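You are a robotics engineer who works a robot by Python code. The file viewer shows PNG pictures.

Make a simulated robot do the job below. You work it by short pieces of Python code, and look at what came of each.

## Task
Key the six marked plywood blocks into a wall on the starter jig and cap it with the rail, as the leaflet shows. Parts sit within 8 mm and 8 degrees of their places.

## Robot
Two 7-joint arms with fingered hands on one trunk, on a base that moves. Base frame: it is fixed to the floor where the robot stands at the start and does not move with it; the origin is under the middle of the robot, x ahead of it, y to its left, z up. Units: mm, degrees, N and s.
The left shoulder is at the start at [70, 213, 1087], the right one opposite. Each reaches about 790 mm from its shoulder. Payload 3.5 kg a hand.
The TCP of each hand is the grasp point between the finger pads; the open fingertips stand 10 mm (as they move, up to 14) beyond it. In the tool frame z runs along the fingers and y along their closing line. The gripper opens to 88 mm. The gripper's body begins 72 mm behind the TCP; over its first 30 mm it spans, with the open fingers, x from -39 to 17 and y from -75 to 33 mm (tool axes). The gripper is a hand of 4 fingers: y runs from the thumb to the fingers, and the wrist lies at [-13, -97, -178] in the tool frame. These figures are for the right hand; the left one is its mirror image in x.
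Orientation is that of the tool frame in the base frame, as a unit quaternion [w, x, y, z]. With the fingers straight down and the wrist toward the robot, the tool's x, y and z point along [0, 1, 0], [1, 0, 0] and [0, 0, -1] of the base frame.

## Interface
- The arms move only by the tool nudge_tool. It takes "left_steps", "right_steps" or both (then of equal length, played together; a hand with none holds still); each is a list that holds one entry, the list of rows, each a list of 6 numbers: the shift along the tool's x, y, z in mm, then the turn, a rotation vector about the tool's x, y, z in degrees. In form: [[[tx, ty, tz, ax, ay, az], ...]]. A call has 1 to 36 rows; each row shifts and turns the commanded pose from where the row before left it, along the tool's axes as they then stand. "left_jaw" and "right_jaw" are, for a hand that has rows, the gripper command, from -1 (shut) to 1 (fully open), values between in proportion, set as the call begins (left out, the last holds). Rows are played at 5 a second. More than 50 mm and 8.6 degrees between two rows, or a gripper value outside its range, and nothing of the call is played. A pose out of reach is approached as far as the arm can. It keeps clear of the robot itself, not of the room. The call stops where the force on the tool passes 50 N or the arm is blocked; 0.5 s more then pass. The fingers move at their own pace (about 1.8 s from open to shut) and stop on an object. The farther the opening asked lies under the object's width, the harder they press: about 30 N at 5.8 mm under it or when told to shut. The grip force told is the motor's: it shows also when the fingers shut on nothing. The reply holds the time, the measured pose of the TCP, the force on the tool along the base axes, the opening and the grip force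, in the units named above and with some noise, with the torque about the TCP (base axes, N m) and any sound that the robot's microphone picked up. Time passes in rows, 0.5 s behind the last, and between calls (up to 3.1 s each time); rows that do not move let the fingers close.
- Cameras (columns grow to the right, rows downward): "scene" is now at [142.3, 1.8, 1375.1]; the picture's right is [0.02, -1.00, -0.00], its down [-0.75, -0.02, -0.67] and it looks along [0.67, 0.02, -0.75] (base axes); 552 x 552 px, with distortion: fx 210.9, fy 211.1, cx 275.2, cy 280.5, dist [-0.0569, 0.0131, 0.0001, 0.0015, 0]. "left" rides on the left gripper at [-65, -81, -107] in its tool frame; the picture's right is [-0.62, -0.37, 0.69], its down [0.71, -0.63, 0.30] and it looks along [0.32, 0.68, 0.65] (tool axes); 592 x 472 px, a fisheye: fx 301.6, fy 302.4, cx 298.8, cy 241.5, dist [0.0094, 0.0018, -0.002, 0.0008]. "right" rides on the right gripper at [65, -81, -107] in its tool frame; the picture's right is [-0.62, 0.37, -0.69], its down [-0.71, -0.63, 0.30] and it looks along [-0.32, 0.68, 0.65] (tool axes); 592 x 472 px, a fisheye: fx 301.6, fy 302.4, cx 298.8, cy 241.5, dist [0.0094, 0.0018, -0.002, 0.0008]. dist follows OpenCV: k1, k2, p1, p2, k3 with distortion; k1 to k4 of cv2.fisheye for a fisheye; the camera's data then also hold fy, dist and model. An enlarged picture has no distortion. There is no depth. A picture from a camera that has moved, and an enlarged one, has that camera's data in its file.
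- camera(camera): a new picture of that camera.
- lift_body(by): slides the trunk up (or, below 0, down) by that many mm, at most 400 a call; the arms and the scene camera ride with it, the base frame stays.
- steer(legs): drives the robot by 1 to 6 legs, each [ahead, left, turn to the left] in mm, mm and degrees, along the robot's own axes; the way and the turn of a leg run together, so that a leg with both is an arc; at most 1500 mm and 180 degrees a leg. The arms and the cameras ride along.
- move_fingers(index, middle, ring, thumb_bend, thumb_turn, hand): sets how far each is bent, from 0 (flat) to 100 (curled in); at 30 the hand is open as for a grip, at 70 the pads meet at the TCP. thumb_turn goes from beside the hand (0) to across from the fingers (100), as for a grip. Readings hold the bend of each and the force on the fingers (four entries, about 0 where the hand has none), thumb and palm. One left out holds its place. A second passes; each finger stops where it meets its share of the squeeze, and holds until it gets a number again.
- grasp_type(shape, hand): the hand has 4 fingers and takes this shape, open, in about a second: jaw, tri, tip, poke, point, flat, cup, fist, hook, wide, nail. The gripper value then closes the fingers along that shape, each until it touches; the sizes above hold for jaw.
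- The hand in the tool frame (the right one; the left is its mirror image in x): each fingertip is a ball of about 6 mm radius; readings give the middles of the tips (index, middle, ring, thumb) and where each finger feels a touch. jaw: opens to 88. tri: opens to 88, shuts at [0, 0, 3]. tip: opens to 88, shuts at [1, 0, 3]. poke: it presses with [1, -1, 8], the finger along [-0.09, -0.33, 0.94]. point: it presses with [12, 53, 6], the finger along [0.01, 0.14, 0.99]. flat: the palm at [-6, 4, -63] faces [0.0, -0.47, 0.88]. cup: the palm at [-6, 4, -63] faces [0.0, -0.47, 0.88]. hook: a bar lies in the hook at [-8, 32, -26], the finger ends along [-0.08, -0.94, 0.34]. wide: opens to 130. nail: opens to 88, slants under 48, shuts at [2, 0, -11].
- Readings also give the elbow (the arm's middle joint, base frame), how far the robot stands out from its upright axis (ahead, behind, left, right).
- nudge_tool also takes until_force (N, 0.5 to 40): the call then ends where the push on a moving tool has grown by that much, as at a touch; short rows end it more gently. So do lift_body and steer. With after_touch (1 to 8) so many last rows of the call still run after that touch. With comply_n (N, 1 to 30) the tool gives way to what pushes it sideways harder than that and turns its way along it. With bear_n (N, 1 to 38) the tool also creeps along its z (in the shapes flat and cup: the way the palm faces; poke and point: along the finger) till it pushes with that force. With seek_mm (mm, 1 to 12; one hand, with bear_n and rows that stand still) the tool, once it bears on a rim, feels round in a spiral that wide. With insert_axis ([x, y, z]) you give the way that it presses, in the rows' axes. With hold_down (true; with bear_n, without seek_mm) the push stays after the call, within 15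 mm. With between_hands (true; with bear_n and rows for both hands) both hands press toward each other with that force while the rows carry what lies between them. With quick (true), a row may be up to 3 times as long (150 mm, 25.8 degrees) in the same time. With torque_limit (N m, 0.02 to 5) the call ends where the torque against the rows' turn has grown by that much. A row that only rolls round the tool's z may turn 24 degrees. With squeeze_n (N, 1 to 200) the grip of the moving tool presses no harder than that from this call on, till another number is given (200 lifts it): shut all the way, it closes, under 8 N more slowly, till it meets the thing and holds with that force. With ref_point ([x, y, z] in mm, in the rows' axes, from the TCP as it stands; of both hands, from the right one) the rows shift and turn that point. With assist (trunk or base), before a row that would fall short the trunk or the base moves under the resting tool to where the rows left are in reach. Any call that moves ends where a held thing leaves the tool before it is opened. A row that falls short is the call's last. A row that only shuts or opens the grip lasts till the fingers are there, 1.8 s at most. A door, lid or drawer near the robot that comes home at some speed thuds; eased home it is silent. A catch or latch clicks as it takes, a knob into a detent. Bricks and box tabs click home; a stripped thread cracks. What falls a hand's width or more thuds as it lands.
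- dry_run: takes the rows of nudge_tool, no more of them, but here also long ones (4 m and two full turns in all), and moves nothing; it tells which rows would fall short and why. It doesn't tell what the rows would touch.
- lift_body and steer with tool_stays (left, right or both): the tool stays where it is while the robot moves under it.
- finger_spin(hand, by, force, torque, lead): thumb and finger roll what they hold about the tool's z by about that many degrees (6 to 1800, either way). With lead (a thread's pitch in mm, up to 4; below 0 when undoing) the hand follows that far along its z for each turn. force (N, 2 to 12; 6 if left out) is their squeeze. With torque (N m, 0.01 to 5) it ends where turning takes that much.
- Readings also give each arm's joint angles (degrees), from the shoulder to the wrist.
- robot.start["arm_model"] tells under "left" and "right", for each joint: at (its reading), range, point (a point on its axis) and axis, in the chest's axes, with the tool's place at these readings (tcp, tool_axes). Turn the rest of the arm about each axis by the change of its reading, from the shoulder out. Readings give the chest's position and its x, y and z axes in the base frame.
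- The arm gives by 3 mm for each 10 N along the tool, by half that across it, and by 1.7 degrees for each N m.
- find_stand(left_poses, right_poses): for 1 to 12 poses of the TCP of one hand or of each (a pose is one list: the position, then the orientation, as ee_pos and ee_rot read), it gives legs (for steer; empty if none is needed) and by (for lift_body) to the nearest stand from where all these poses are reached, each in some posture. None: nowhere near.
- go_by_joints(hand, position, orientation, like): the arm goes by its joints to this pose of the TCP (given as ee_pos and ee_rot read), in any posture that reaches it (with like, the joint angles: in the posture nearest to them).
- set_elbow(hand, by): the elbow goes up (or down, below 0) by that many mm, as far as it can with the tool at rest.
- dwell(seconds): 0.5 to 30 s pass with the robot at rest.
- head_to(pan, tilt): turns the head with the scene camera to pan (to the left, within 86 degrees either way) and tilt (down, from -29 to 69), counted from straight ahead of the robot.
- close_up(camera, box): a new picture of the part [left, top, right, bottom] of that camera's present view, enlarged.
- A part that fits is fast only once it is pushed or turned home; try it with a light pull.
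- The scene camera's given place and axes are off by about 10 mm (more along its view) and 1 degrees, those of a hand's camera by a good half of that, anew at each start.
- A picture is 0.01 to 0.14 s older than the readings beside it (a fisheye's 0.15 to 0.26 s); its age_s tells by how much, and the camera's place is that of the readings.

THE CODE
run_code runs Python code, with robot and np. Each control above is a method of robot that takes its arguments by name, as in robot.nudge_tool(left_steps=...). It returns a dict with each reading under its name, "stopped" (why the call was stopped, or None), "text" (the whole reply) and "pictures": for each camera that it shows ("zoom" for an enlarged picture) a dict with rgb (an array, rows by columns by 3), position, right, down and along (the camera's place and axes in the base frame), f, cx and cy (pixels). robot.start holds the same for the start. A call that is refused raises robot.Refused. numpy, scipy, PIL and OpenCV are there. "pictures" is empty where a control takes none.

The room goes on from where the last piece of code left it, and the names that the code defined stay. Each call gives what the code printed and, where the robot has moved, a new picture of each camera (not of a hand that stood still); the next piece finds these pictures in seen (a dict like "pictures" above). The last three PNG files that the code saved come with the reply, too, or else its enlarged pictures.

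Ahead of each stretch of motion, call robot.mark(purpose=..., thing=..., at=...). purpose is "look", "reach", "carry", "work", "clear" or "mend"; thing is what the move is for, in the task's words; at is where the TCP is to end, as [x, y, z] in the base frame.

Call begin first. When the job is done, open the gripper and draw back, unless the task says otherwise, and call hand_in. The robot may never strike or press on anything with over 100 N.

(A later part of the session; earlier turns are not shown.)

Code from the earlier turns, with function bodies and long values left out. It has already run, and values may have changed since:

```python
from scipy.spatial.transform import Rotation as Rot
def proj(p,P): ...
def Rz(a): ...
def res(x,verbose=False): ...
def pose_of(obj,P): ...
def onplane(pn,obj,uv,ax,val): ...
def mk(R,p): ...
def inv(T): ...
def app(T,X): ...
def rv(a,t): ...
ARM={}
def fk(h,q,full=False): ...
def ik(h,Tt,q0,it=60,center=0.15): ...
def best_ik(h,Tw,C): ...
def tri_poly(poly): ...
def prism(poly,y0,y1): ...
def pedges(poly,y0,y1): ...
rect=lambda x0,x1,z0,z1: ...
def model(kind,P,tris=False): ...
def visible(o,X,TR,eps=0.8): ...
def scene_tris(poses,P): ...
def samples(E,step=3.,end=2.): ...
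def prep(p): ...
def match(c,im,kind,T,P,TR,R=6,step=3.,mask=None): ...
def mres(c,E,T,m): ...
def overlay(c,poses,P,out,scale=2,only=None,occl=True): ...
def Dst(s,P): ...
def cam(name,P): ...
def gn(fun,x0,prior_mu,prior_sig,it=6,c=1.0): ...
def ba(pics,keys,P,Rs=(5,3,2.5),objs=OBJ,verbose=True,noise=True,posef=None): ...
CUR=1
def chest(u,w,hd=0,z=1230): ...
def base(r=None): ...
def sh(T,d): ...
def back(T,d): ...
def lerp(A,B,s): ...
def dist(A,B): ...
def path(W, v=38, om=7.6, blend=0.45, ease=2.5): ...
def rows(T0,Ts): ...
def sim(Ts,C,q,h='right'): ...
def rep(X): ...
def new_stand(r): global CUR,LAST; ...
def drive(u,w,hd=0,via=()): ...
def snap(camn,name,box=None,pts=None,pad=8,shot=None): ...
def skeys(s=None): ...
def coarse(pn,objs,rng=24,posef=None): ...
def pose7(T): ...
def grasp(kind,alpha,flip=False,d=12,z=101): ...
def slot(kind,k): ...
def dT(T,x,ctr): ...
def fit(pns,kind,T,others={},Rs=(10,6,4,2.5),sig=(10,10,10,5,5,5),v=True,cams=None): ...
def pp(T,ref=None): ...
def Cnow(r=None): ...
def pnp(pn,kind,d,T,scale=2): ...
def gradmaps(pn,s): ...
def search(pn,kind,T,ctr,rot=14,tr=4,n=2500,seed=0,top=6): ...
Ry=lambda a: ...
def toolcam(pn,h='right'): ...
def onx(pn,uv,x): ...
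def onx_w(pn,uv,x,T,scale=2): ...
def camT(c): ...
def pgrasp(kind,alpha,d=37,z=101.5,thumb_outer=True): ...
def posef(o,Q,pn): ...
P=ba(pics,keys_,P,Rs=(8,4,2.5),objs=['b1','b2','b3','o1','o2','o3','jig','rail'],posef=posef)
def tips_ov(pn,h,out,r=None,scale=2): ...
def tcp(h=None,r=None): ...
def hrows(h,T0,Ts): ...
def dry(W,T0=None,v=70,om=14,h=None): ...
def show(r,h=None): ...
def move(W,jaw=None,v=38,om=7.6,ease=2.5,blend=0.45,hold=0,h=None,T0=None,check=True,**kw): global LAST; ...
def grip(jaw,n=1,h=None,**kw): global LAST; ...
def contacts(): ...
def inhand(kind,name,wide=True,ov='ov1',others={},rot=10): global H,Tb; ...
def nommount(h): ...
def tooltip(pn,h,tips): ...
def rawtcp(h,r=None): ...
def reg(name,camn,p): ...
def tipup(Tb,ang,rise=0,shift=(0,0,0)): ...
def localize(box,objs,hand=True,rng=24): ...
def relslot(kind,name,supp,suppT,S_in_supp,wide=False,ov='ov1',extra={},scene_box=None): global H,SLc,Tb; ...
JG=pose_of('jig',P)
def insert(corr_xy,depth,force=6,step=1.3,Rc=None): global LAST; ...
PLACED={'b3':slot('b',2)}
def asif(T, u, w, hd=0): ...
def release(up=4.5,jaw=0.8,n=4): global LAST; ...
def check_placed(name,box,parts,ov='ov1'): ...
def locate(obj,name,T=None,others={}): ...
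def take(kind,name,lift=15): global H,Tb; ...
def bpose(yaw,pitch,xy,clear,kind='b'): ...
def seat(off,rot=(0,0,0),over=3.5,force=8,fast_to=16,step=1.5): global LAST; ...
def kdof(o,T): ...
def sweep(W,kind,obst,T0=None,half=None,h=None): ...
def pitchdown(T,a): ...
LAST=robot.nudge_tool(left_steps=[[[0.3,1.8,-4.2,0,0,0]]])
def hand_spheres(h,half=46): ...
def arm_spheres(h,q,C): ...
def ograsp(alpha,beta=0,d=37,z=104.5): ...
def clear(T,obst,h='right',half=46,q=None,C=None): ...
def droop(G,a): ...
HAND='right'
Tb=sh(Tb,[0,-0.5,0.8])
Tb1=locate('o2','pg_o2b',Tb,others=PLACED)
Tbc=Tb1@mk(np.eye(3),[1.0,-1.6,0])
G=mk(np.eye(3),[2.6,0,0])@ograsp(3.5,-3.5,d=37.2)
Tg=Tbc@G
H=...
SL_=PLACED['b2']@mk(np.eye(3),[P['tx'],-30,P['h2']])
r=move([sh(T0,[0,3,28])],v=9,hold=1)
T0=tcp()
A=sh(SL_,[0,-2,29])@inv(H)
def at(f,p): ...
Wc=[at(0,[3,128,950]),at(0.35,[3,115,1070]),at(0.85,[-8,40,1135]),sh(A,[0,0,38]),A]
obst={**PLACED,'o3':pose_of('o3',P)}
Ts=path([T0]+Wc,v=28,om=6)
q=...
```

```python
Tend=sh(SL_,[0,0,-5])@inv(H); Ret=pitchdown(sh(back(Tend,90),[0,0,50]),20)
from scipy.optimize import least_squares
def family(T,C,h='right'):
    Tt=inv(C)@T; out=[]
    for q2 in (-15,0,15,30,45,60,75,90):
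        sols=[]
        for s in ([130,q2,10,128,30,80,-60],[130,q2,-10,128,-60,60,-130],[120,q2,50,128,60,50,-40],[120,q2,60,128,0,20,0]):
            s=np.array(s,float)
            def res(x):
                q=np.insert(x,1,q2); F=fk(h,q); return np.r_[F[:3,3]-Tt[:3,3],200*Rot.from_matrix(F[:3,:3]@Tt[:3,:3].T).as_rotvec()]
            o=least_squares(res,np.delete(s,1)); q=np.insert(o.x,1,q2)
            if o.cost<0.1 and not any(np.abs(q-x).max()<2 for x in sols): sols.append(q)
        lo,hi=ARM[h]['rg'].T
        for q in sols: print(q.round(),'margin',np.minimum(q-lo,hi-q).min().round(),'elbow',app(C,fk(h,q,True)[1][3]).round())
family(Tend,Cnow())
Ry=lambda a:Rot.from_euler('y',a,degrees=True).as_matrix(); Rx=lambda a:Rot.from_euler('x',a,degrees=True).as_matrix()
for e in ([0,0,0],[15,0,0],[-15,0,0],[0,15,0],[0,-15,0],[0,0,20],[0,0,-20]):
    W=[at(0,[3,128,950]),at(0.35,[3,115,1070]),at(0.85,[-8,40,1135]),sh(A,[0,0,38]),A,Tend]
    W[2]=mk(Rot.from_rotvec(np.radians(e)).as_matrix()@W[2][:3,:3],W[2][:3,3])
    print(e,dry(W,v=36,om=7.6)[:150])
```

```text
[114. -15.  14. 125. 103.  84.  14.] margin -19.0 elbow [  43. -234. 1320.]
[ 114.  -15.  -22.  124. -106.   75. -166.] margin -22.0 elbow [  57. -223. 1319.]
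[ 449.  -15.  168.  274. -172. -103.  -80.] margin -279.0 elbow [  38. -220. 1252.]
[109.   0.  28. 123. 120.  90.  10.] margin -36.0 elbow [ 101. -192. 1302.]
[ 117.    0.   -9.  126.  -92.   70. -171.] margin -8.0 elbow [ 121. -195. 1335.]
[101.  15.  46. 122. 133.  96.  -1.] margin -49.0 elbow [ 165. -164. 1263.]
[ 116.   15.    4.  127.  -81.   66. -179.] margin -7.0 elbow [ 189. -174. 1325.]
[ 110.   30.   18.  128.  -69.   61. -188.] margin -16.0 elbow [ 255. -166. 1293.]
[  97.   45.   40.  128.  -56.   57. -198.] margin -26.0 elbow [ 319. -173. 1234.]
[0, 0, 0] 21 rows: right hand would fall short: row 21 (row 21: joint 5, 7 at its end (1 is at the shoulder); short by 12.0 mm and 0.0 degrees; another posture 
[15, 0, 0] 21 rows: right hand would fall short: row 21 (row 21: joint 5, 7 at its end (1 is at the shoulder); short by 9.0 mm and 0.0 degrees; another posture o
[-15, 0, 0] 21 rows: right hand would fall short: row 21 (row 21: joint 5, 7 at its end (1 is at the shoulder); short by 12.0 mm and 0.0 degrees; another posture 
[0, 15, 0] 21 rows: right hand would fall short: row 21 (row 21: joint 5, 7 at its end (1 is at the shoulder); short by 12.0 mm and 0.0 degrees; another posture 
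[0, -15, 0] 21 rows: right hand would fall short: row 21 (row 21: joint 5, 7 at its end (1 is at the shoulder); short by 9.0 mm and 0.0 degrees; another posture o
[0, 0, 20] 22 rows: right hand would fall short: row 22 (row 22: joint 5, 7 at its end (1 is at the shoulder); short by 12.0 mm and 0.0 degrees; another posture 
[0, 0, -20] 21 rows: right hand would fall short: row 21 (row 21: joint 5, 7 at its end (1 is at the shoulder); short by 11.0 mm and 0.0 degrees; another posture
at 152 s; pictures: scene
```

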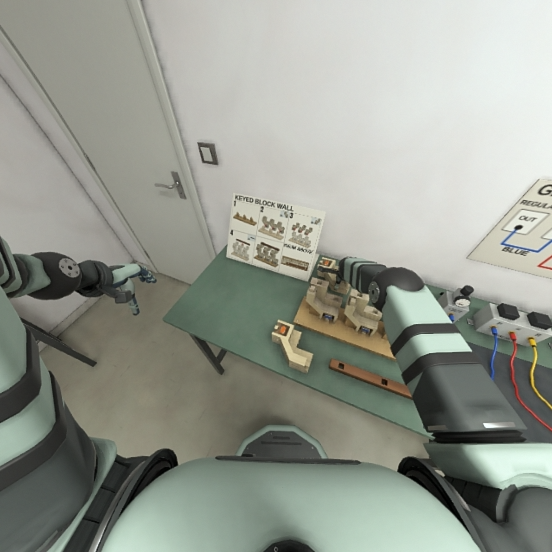

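```python
A2=sh(A,[0,0,35]); B=base()
for st in [(55,-680,22.5),(55,-720,22.5),(90,-690,22.5),(100,-710,22.5),(130,-700,22.5),(60,-680,10),(40,-680,0),(70,-660,0)]:
    U=asif(A2,*st); W=[at(0,[3,128,950]),mk(lerp(T0,U,0.35)[:3,:3],[3,120,1070]),U]
    q,wv=sim(path([T0]+W,v=25,om=6),Cnow(),LAST['right_joint angles'])
    q2,wv2=sim(path([A2,Tend],v=10),chest(*st,z=1228),q); q3,wv3=sim(path([Tend,Ret],v=10),chest(*st,z=1228),q2)
    print(st,U[:3,3].round(),wv,q2.round(),wv2,q3.round(),wv3,dry(W+[asif(T,*st) for T in (Tend,Ret)],v=40,om=8)[:120])
```

```text
(55, -680, 22.5) [ -11.   39. 1124.] [ 0.   0.  17.7] [ 124.    1.   -8.  111.  -45.   61. -122.] [ 0.   0.  23.1] [153.  11.  10. 131.  -8.  37. -94.] [ 0.   0.  13.2] 21 rows: every row is in reach
(55, -720, 22.5) [ -11.   79. 1124.] [ 0.   0.  17.8] [ 122.    3.   -7.  102.  -39.   55. -116.] [ 0.   0.  23.6] [150.  10.   6. 123. -13.  32. -96.] [ 0.  0. 20.] 21 rows: every row is in reach
(90, -690, 22.5) [ -46.   49. 1124.] [ 0.   0.  17.5] [ 124.    2.    2.  107.  -28.   58. -114.] [ 0.   0.  23.1] [146.  17.  25. 125.   9.  35. -92.] [ 0.   0.  19.2] 21 rows: every row is in reach
(100, -710, 22.5) [ -56.   69. 1124.] [ 0.   0.  17.4] [ 122.    3.    4.  101.  -24.   55. -111.] [ 0.   0.  22.9] [144.  16.  25. 120.   7.  33. -93.] [ 0.   0.  24.4] 21 rows: every row is in reach
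(130, -700, 22.5) [ -86.   59. 1124.] [ 0.   0.  17.1] [ 121.    2.   11.  100.  -14.   55. -108.] [ 0.   0.  22.5] [139.  18.  36. 117.  19.  34. -91.] [ 0.   0.  25.9] 21 rows: every row is in reach
(60, -680, 10) [-152.    9. 1124.] [ 0.  0. 18.] [ 120.   -1.   13.  100.  -28.   52. -121.] [ 0.   0.  20.6] [139.  14.  37. 119.   8.  32. -99.] [ 0.   0.  22.6] 22 rows: every row is in reach
(40, -680, 0) [-236.  -29. 1124.] [ 0.   0.  15.3] [ 116.   -4.   22.   91.  -26.   44. -125.] [ 0.   0.  17.6] [ 134.   10.   44.  112.    6.   27. -105.] [ 0.   0.  19.2] 23 rows: every row is in reach
(70, -660, 0) [-256.  -59. 1124.] [ 0.   0.  14.3] [ 115.   -6.   27.   93.  -20.   47. -125.] [ 0.   0.  16.7] [ 130.    9.   53.  112.   17.   30. -103.] [ 0.   0.  17.9] 23 rows: every row is in reach
at 152 s; pictures: scene
```

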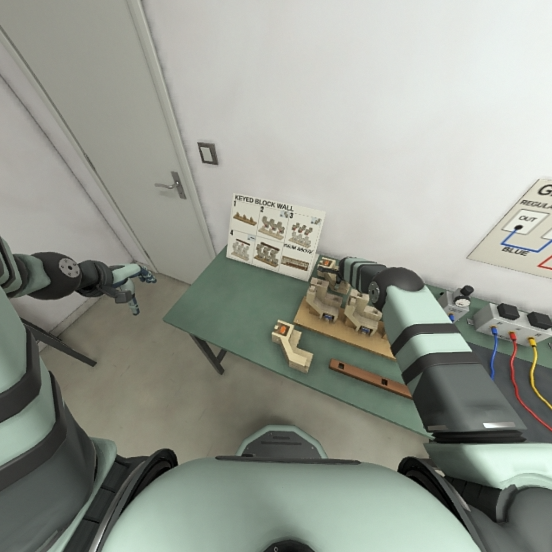

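```python
st=(90,-690,22.5); U=asif(A2,*st); W=[at(0,[3,128,950]),mk(lerp(T0,U,0.35)[:3,:3],[3,120,1070]),U]
print(sweep(W,'o',obst))
r=move(W,v=28,om=6.5,hold=1)
inhand('o','ih_o2c',wide=True)
```

```text
part,fingers,camera,body: {'b3': [157, 182, 175, 138], 'b1': [82, 72, 86, 30], 'b2': [50, 58, 23, 41], 'o3': [99, 116, 223, 130]}
t 156.9 stop: None | tcp [ -43.6    44.76 1125.2 ] F [ 0.07 -0.39 -2.9 ] Tq [-0.03 -0.1   0.  ] w 46.6 gf 30.1 meanF 
  fingers [17.7, 9.2, 3.3, 0.0, 30.1, 0.1] tips [[5.3, 37.7, 3.8], [-8.9, 37.7, 3.0], [-23.1, 37.7, -0.2], [1.7, -29.0, 3.3]] q [138.0, -9.8, -5.8, 113.4, -25.7, 55.3, -96.1] chest z 1227.9
   ['right_touch: [[6.3, 34.4, 4.2], [-8.9, 35.0, 3.9], [-22.7, 34.2, -0.2], [1.0, -24.8, 2.6]]']
  rows 25 err to goal [ 2.07 -4.3   1.29] 0.55
fit o dx [-0.03 -0.36  0.19  0.35  0.22 -0.01] sd [0.1  0.13 0.05 0.1  0.07 0.09] [('ih_o2c', 374, 472, 0.21)]
in-hand turn [ 0.4   0.69 -0.25] | block p [-108.56   37.16 1018.48] rot [-0.36  0.1   1.46]
contacts [[30.8, 9.3, 99.3], [30.0, 12.0, 114.3], [30.5, 10.7, 128.6], [89.8, 6.8, 105.8]]
tips [[27.4, 9.3, 100.3], [27.3, 11.3, 114.4], [27.0, 10.9, 128.9], [94.0, 7.2, 105.1]]
at 157 s; pictures: scene, right, ov1.png
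```

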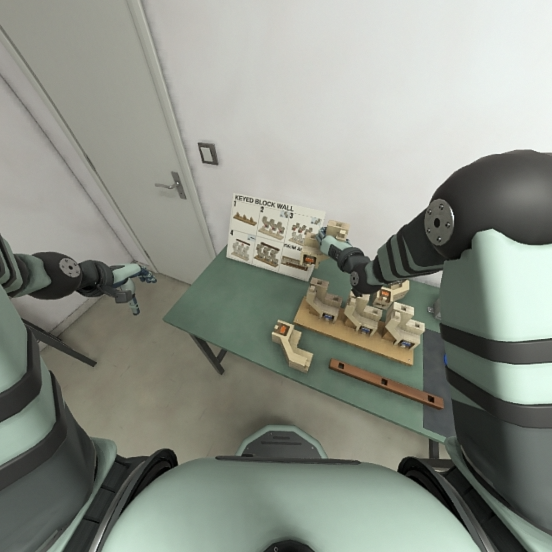

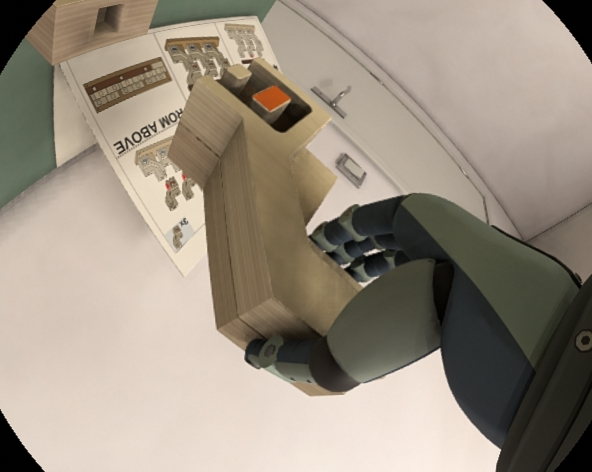

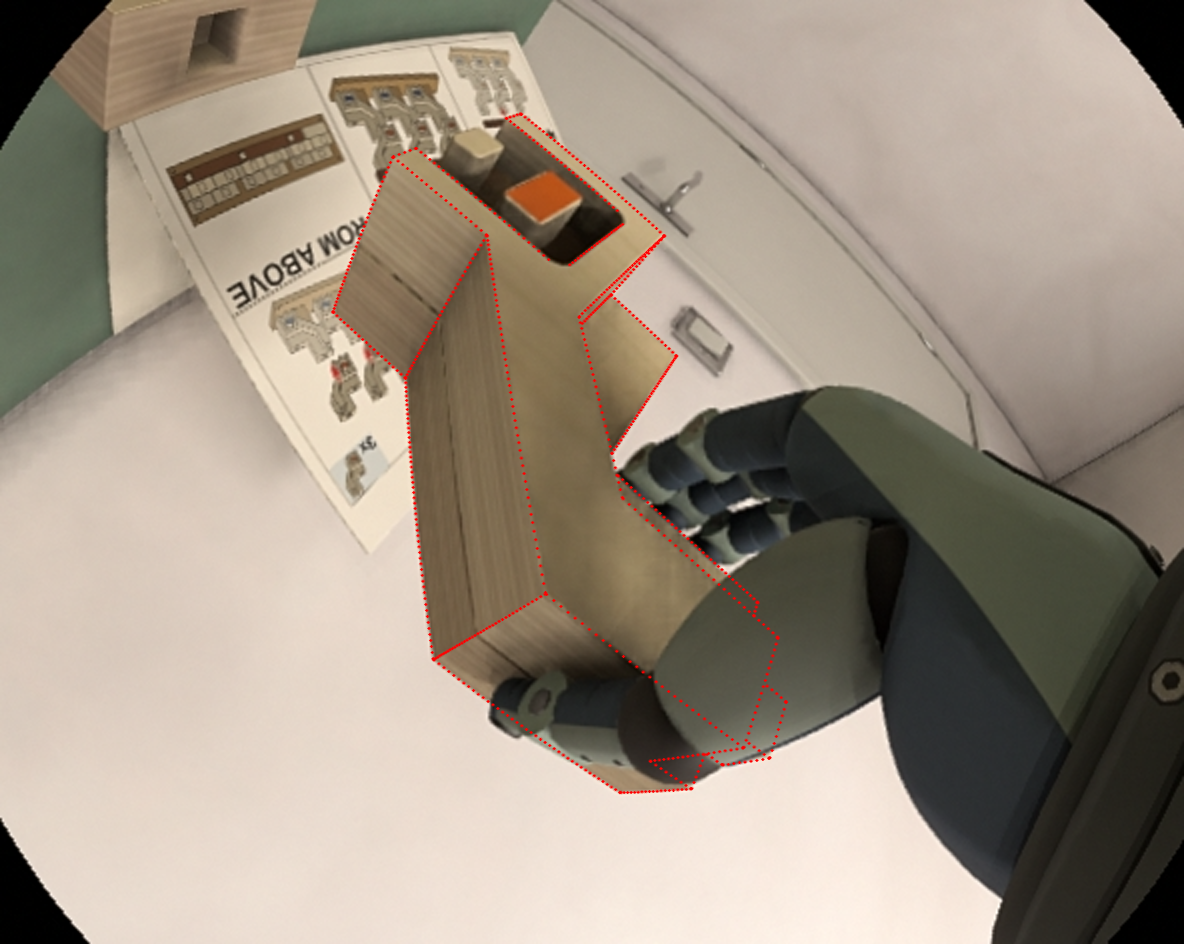

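```python
r=drive(89,-686,22.5)
pts=np.concatenate([app(pose_of(o,P),model(o[0],P).reshape(-1,3)) for o in ('jig','rail','o1')])
def autobox(objs,pad=10):
    p=robot.camera(camera='scene')['pictures']['scene']; reg('tmp','scene',p)
    pts=np.concatenate([app(T,model(o[0],P).reshape(-1,3)) for o,T in objs.items()]); uv=proj(cam('tmp',P),pts)
    return [int(max(0,uv[:,0].min()-pad)),int(max(0,uv[:,1].min()-pad)),int(min(552,uv[:,0].max()+pad)),int(min(552,uv[:,1].max()+pad))]
bx=autobox({**{o:pose_of(o,P) for o in ('jig','rail','o1')},'oh':tcp()@H}); print(bx)
localize(bx,['jig','rail','o1'],hand=False)
print(pp(tcp()@H))
overlay(cam('cL%d'%CUR,P),{'jig':JG,**PLACED,'o1':pose_of('o1',P),'rail':pose_of('rail',P),'oh':tcp()@H},P,'ov2')
```

```text
[[-93.7, 1.4, 0.0]] -> [  81.39 -687.38] hd 21.99169289894155
t 158.6 stop: None | tcp [ -12.65  -39.63 1124.2 ] F [ 0.37  0.17 -2.8 ] Tq [-0.01 -0.12  0.  ] w 46.6 gf 29.9 meanF 
  fingers [17.2, 9.4, 4.2, 0.1, 30.7, 0.0] tips [[5.7, 36.3, 3.5], [-8.9, 37.7, 3.0], [-21.6, 37.5, 0.2], [-0.2, -28.6, 2.7]] q [137.8, -9.8, -5.8, 113.0, -25.3, 55.0, -95.8] chest z 1226.1
   ['right_touch: [[5.6, 34.9, 4.0], [-8.6, 34.5, 4.5], [-21.3, 35.2, -0.5], [-0.2, -25.5, 2.0]]']
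[263, 208, 440, 387]
coarse 0.0 0.0 0
cL11 ['jig 0.19(523)', 'rail 0.06(336)', 'o1 0.14(352)']
[0.35, -5.63, -0.15] [  81.13 -687.45]
p [ -77.41  -47.65 1017.3 ] rot [-0.51 -0.07  1.53]
at 159 s; pictures: scene, right, left, ov2.png
```

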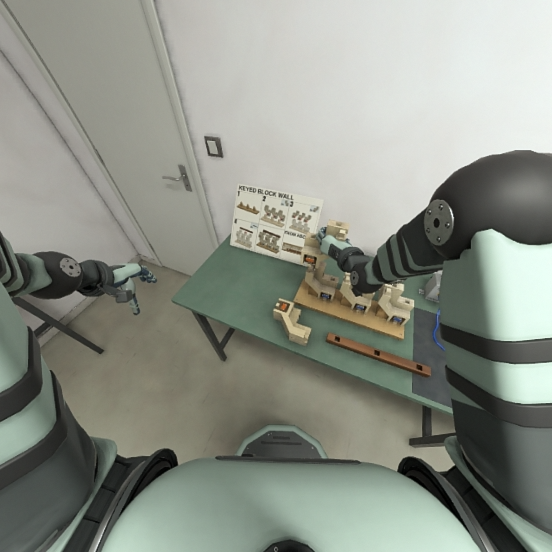

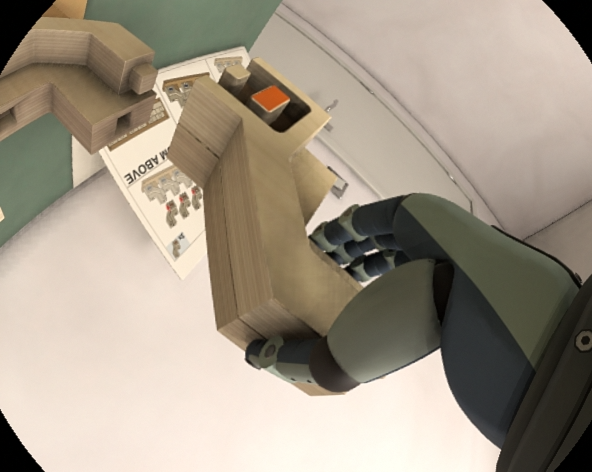

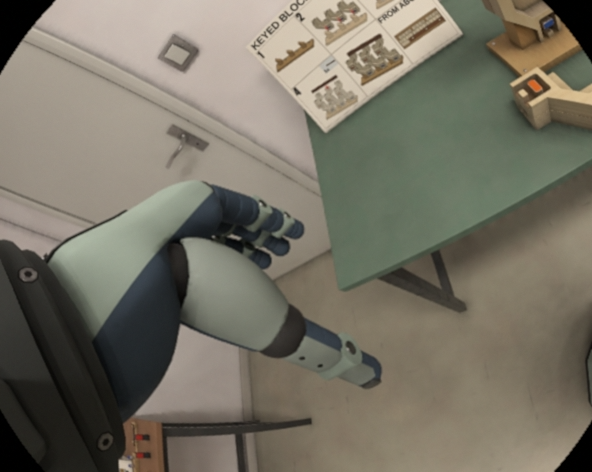

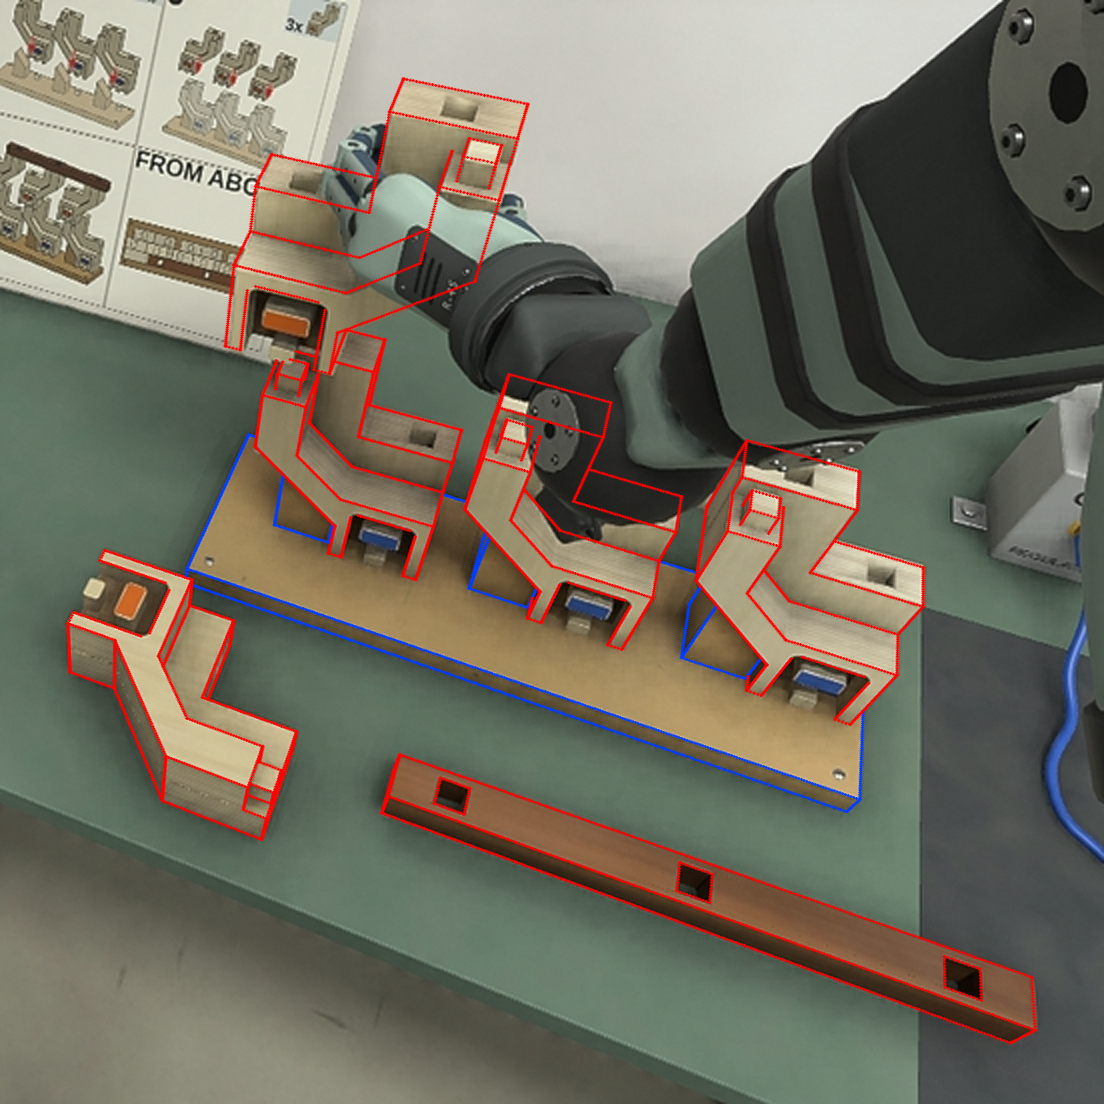

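```python
OS=mk(np.eye(3),[P['tx'],-30,P['h2']])
ex={'jig':JG,'b1':PLACED['b1']}
relslot('o','po1','b2',PLACED['b2'],OS,extra=ex,ov=None)
A=sh(SLc,[0,-0.7,23])@inv(H)
r=move([A],v=12,om=3,hold=1)
bx=autobox({'b':PLACED['b2'],'o':tcp()@H},pad=3)
relslot('o','po1b','b2',PLACED['b2'],OS,extra=ex,scene_box=bx)
```

```text
fit o dx [ 0.11  0.05 -0.09  0.22 -0.23  0.05] sd [0.1  0.13 0.06 0.11 0.08 0.09] [('po1', 375, 473, 0.19)]
fit b dx [-2.14  5.32 -4.19 -0.49  0.18  0.16] sd [0.36 0.29 0.31 0.16 0.2  0.2 ] [('po1', 333, 367, 0.36)]
HAND: in-hand turn [ 0.   -0.22 -0.23] | mortise off [-0.26 -6.23 67.25] rot [ 0.18 -0.49 -0.29]
contacts [[30.2, 9.3, 100.1], [30.5, 12.6, 113.9], [29.6, 10.3, 127.3], [90.5, 6.4, 106.9]]
tips [[28.8, 8.8, 100.1], [27.3, 11.3, 114.5], [27.3, 11.1, 127.5], [93.6, 7.0, 106.8]]
t 160.3 stop: None | tcp [ -11.56  -34.97 1080.6 ] F [-0.58  0.4  -3.3 ] Tq [-0.01 -0.13  0.01] w 46.6 gf 29.7 meanF 
  fingers [17.2, 9.5, 4.1, 0.0, 30.6, 0.1] tips [[5.7, 36.3, 3.5], [-8.9, 37.7, 3.0], [-21.6, 37.5, 0.2], [-0.2, -28.6, 2.7]] q [129.3, -10.7, -8.8, 109.6, -30.1, 59.6, -98.1] chest z 1227.5
   ['right_touch: [[5.2, 34.4, 4.5], [-8.9, 35.6, 4.4], [-22.3, 34.8, -0.2], [-0.5, -25.5, 1.4]]']
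  rows 7 err to goal [ 0.44 -0.94  1.23] 0.16
fit o dx [ 0.18  0.06 -0.11  0.19 -0.38  0.07] sd [0.1  0.13 0.07 0.11 0.09 0.09] [('po1b', 372, 473, 0.2)]
fit b dx [-0.79  1.31  0.39 -0.09 -0.14 -0.05] sd [0.21 0.2  0.19 0.17 0.18 0.18] [('po1b', 306, 346, 0.37)]
HAND: in-hand turn [ 0.01 -0.19 -0.38] | mortise off [ 0.04  2.76 19.76] rot [-0.18  0.06  0.4 ]
contacts [[30.6, 9.9, 100.5], [29.5, 12.7, 114.3], [30.1, 10.8, 128.4], [90.4, 5.8, 107.1]]
tips [[28.7, 8.8, 100.2], [27.3, 11.4, 114.6], [27.4, 11.2, 127.6], [93.5, 6.9, 106.5]]
fit b dx [ 0.38 -0.1  -0.09 -0.06 -0.14 -0.05] sd [0.08 0.6  0.72 0.14 0.08 0.12] [('po1bs', 353, 370, 0.42)]
fit o dx [-0.42 -0.    0.54  0.43 -0.1   0.32] sd [0.06 0.29 0.25 0.11 0.04 0.13] [('po1bs', 368, 489, 0.45)]
SCENE: mortise off [-0.32  3.2  20.38] rot [ 0.24 -0.05  0.73]
at 160 s; pictures: scene, right, ov1.png, ov2.png
```

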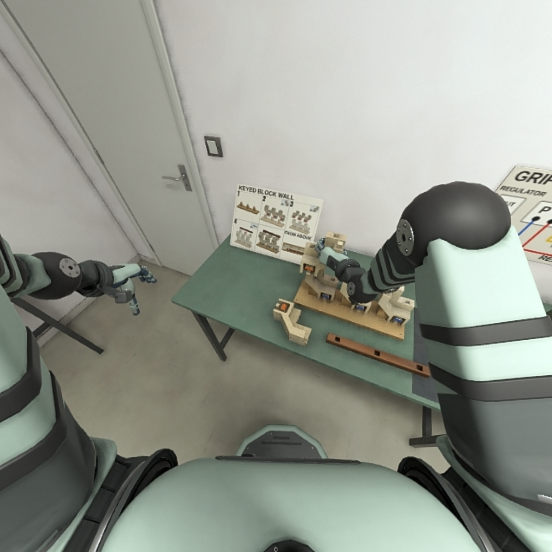

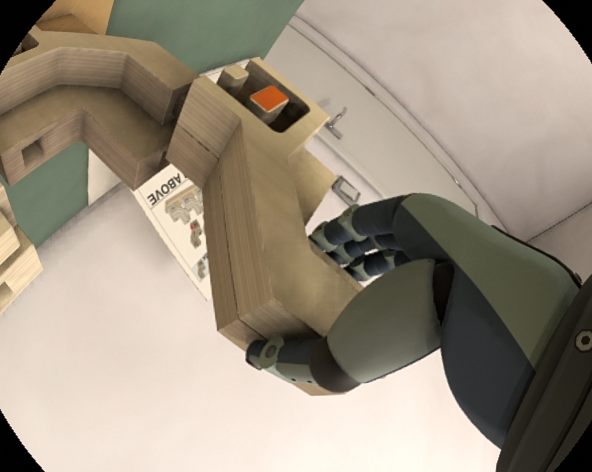

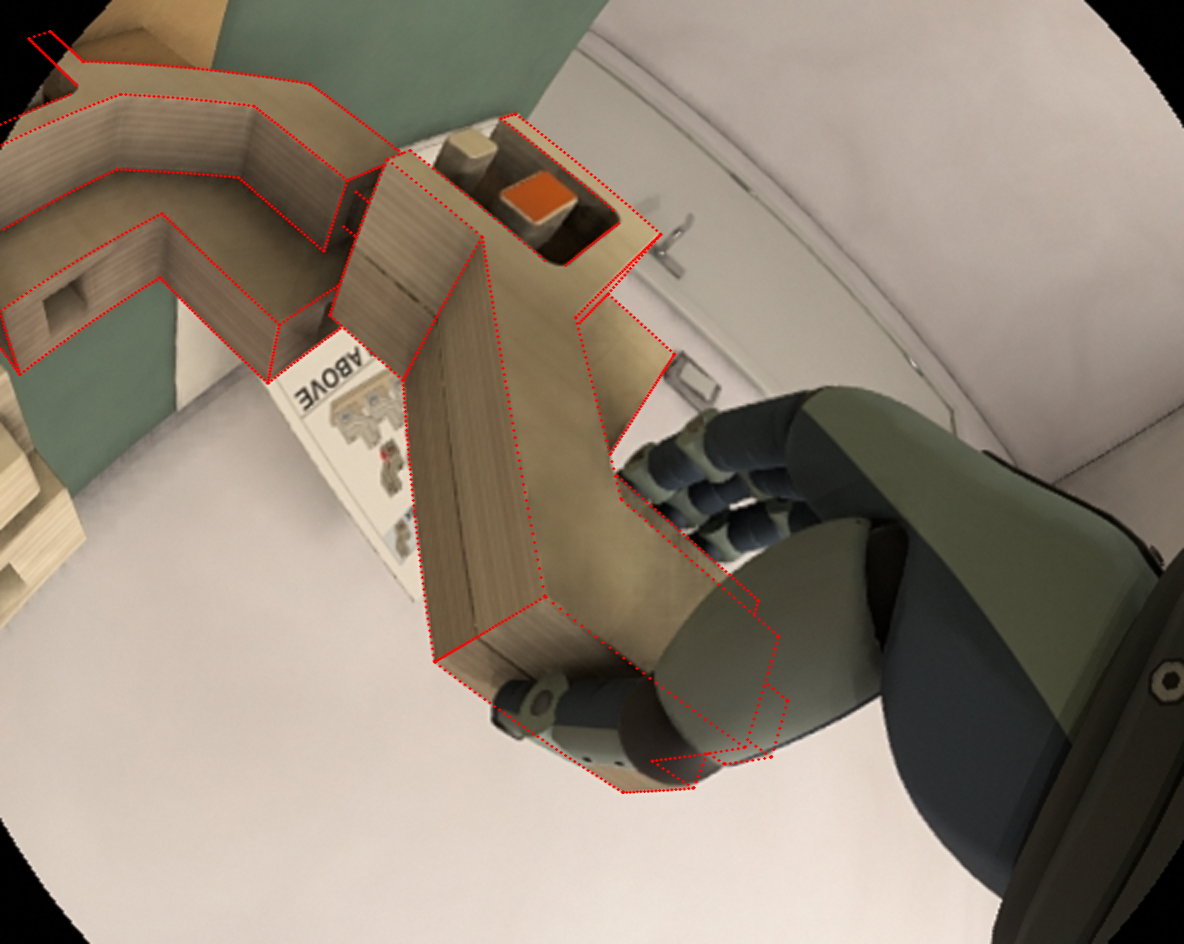

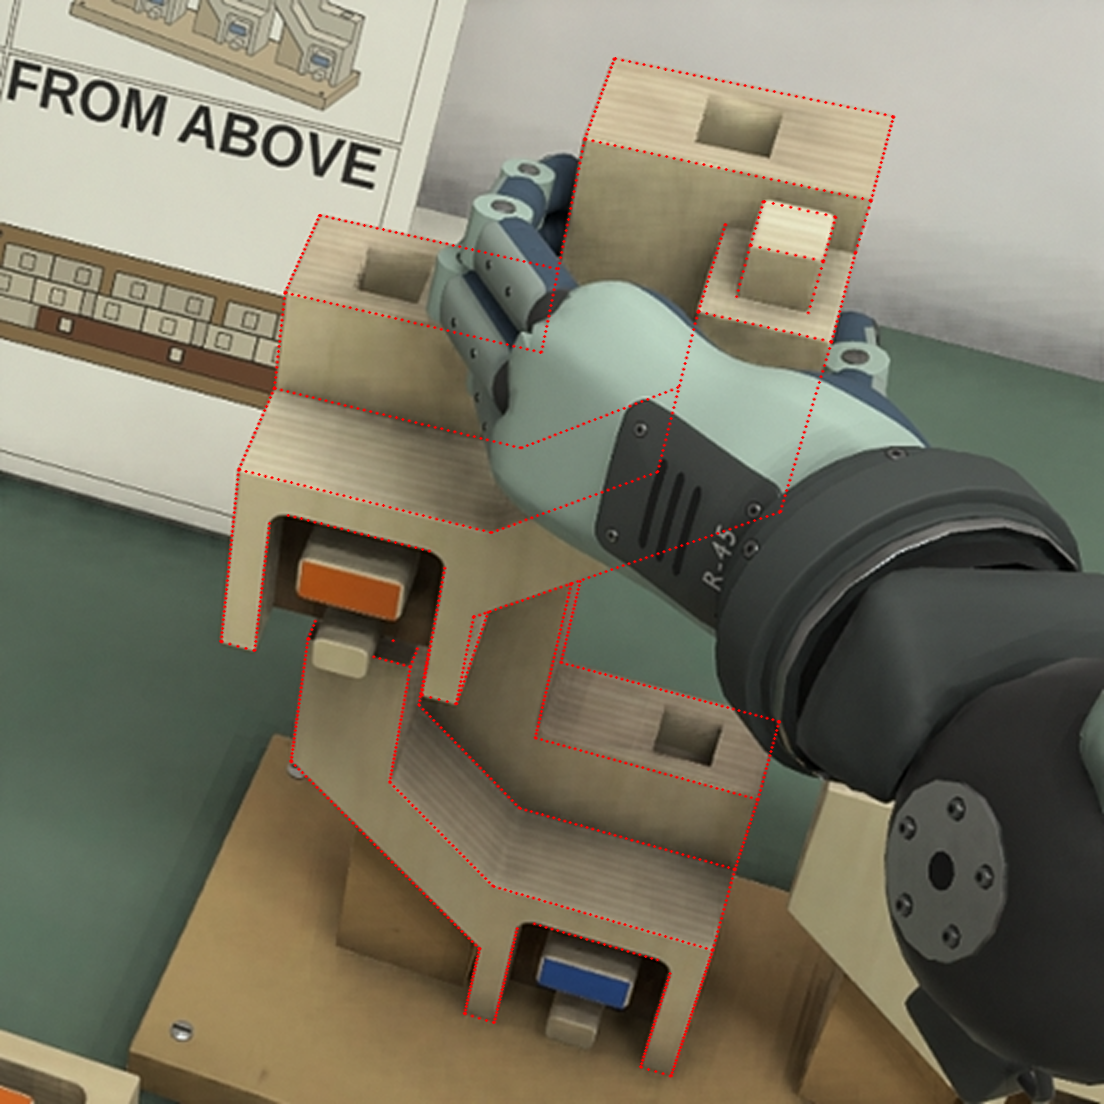

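```python
def seat2(off,rot=(0,0,0),over=4.5,force=9,top=15.5,step=1.5,piv=None,fr=None):
    global LAST
    T0=tcp(); piv=app(Tb,[0,15,0]) if piv is None else piv; h=off[2]; o=(SLc if fr is None else fr)[:3,:3]@np.array([off[0],off[1],0.])
    n1=max(2,int(np.ceil((h-top)/3.5))); zs=list(np.linspace(h,top,n1+1)[1:]); z=top
    while z>-over: z=max(-over,z-(step if z>1 else 1.0)); zs.append(z)
    Ts=[]
    for i,z in enumerate(zs):
        f=min(1,(i+1)/2); Ts.append(sh(dT(T0,np.r_[0,0,0,-np.array(rot)*f],piv),[-o[0]*f,-o[1]*f,z-h]))
    LAST=robot.nudge_tool(**{HAND+'_steps':[hrows(HAND,T0,Ts)+[[0.]*6]*2]},until_force=force); show(LAST); print('  moved',tcp()[:3,3]-T0[:3,3])
robot.mark(purpose='work',thing='press the first orange block home on the left blue tenon',at=rep((SL_@inv(H))[:3,3]))
seat2([-0.1,3.4,20.0],rot=(0,0,0.8),top=16.5,over=4.0,force=8)
relslot('o','po1c','b2',PLACED['b2'],OS,extra=ex,scene_box=bx)
```

```text
t 164.6 stop: stopped in row 19 (right hand): the force on the tool changed by as much as was asked; the commanded pose now lies on the row's line, as far along as the tool got | tcp [ -10.18  -38.98 1059.  ] F [0.46 0.8  1.4 ] Tq [ 0.03 -0.    0.  ] w 46.5 gf 29.9 meanF [ 1.76 -0.54  4.41]
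  fingers [17.0, 8.9, 3.6, 0.0, 30.5, 0.0] tips [[5.4, 37.2, 4.1], [-9.2, 37.5, 3.9], [-22.3, 38.2, -0.6], [1.4, -29.0, 2.2]] q [125.8, -10.5, -7.2, 109.2, -27.2, 63.7, -97.2] chest z 1226.7
   ['right_touch: [[5.0, 33.9, 3.8], [-9.7, 33.5, 4.0], [-23.1, 34.3, 0.1], [0.7, -26.3, 2.5]]', "stopped in row 19 (right hand): the force on the tool changed by as much as was asked; the commanded pose now lies on the row's line, as far along as the tool got"]
  moved [  1.38  -4.01 -21.6 ]
fit o dx [-0.09  0.13  0.78  0.02  0.86 -0.27] sd [0.1  0.13 0.06 0.1  0.07 0.09] [('po1c', 369, 468, 0.19)]
fit b dx [-0.27  1.75  0.11  0.21 -0.29 -0.69] sd [0.14 0.17 0.16 0.18 0.16 0.17] [('po1c', 333, 343, 0.4)]
HAND: in-hand turn [0.09 0.   0.9 ] | mortise off [-0.81  0.43  0.43] rot [-0.14  1.44 -0.44]
contacts [[31.0, 9.0, 99.9], [31.1, 12.2, 114.3], [30.0, 11.1, 128.2], [91.0, 6.8, 105.7]]
tips [[27.7, 9.4, 99.4], [27.2, 12.1, 113.7], [26.1, 10.4, 127.5], [93.7, 6.2, 105.1]]
fit b dx [-0.04  0.18 -0.88 -0.05 -0.05 -0.45] sd [0.11 0.79 0.99 0.18 0.11 0.15] [('po1cs', 255, 310, 0.43)]
fit o dx [-0.51 -0.86  0.22  0.61 -0.05  0.21] sd [0.05 0.28 0.25 0.11 0.04 0.12] [('po1cs', 369, 488, 0.33)]
SCENE: mortise off [-1.32  0.36  0.84] rot [ 0.47  1.38 -0.22]
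at 165 s; pictures: scene, right, ov1.png, ov2.png
```

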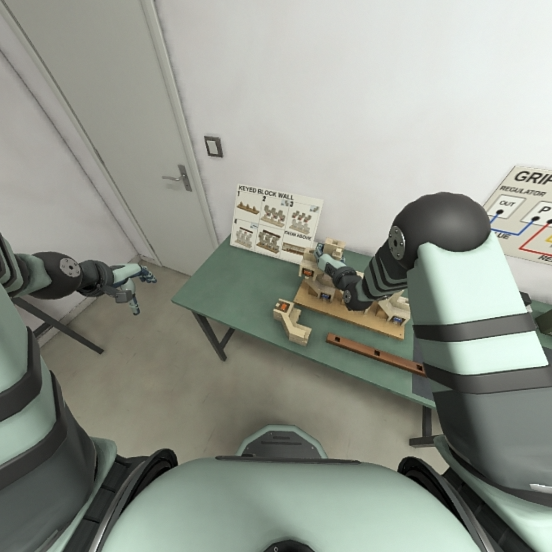

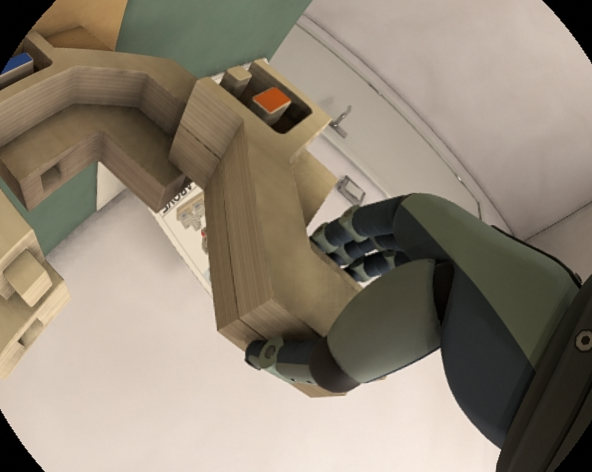

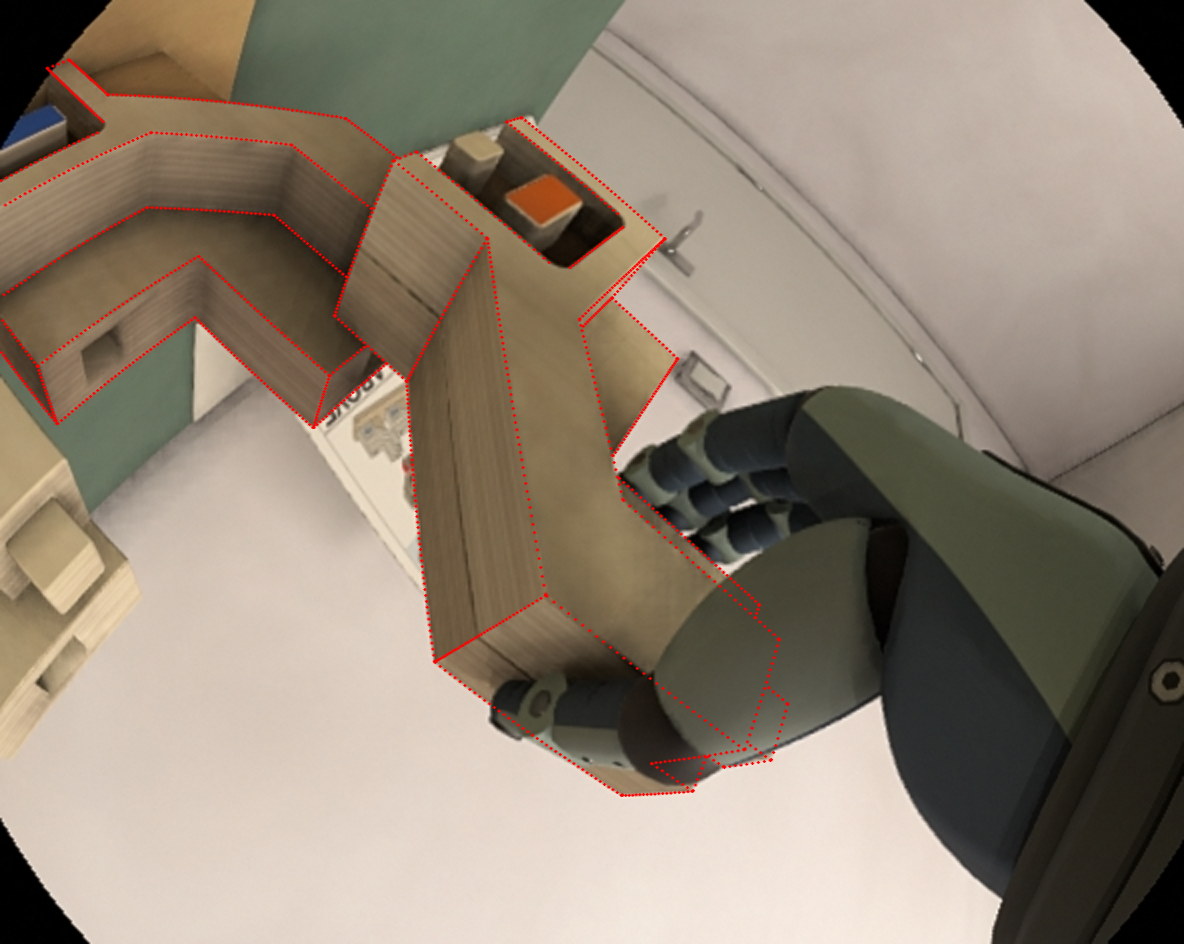

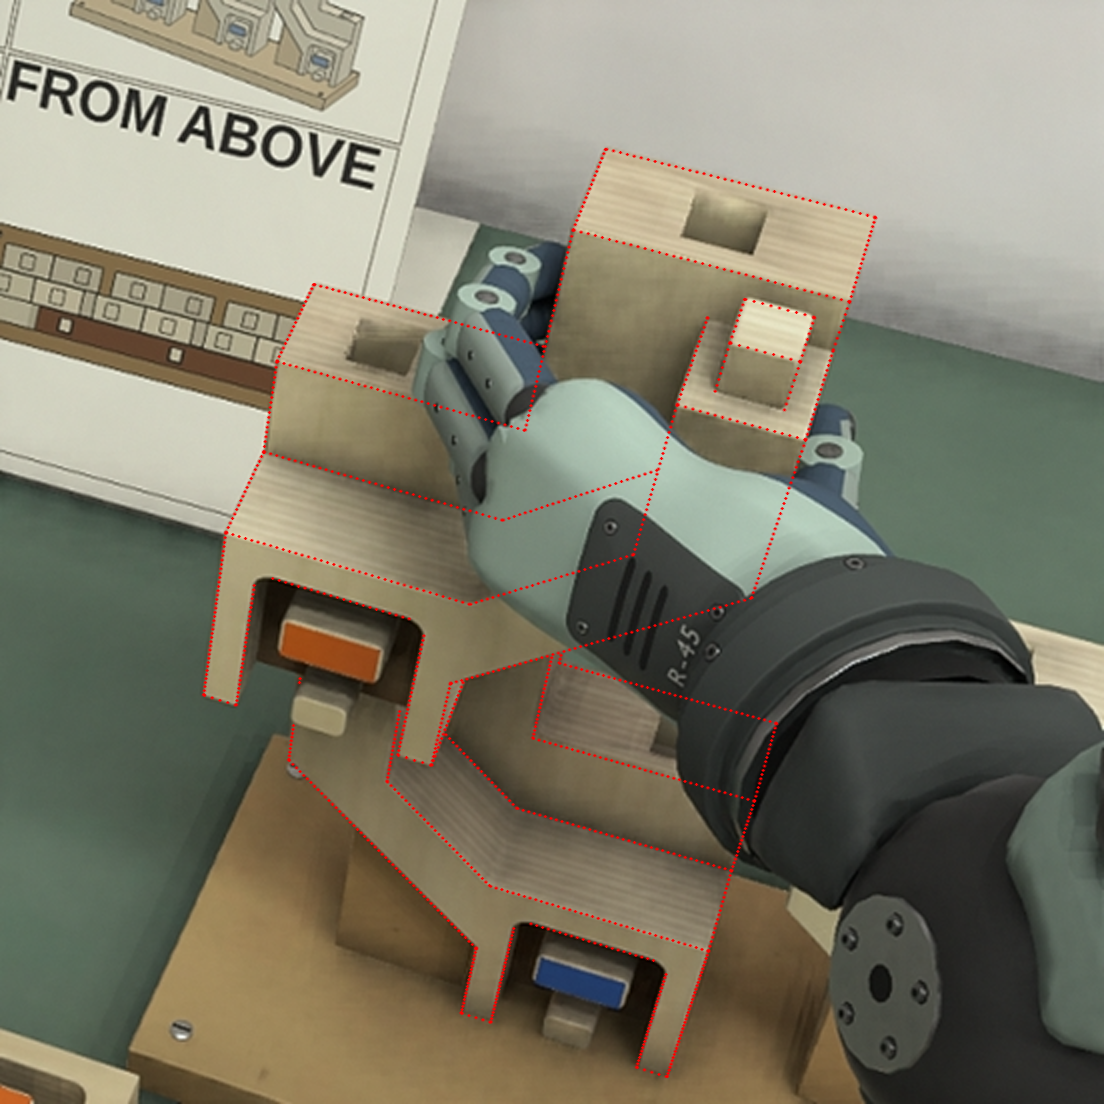

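```python
robot.mark(purpose='clear',thing='first orange block',at=rep(back(tcp(),100)[:3,3]))
release(up=1.0,jaw=0.85,n=5)
relslot('o','po1d','b2',PLACED['b2'],OS,extra=ex,scene_box=bx,wide=True)
```

```text
t 168.2 stop: None | tcp [  -9.84  -38.61 1058.7 ] F [-0.27  0.36  0.1 ] Tq [-0.    0.02 -0.01] w 79.0 gf 0.0 meanF [ 0.71 -0.09  0.24]
  fingers [0.0, 0.1, 0.1, 0.0, 0.5, 0.0] tips [[5.3, 47.8, 3.1], [-8.9, 47.4, 3.7], [-23.2, 47.4, -0.2], [0.2, -47.7, 1.6]] q [125.7, -10.6, -7.4, 109.1, -27.4, 63.6, -97.2] chest z 1226.8
   ['right_touch: [-, -, -, [1.8, -30.1, -34.9]]']
fit o dx [ 0.09 -0.27 -0.14  0.5   0.13 -0.04] sd [0.08 0.12 0.06 0.1  0.07 0.09] [('po1d', 389, 469, 0.19)]
fit b dx [ 0.21  2.26 -0.26  0.07 -0.09 -0.61] sd [0.14 0.18 0.17 0.18 0.16 0.17] [('po1d', 331, 341, 0.35)]
HAND: in-hand turn [-0.26  0.23  1.93] | mortise off [-0.71  0.31  0.96] rot [-0.15  3.2  -0.52]
contacts [[89.3, -30.5, 114.6]]
tips [[13.2, 8.3, 99.4], [13.0, 11.7, 113.2], [12.1, 10.7, 127.9], [108.2, 5.1, 109.9]]
fit b dx [ 0.08  0.2  -0.56 -0.1   0.01 -0.49] sd [0.11 0.76 0.94 0.17 0.11 0.14] [('po1ds', 262, 316, 0.43)]
fit o dx [ 0.89 -0.47  0.17  0.5   0.72  0.04] sd [0.05 0.27 0.25 0.12 0.04 0.12] [('po1ds', 388, 511, 0.39)]
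SCENE: mortise off [-0.9   0.56  1.86] rot [ 0.36  3.91 -0.46]
at 168 s; pictures: scene, right, ov1.png, ov2.png
```

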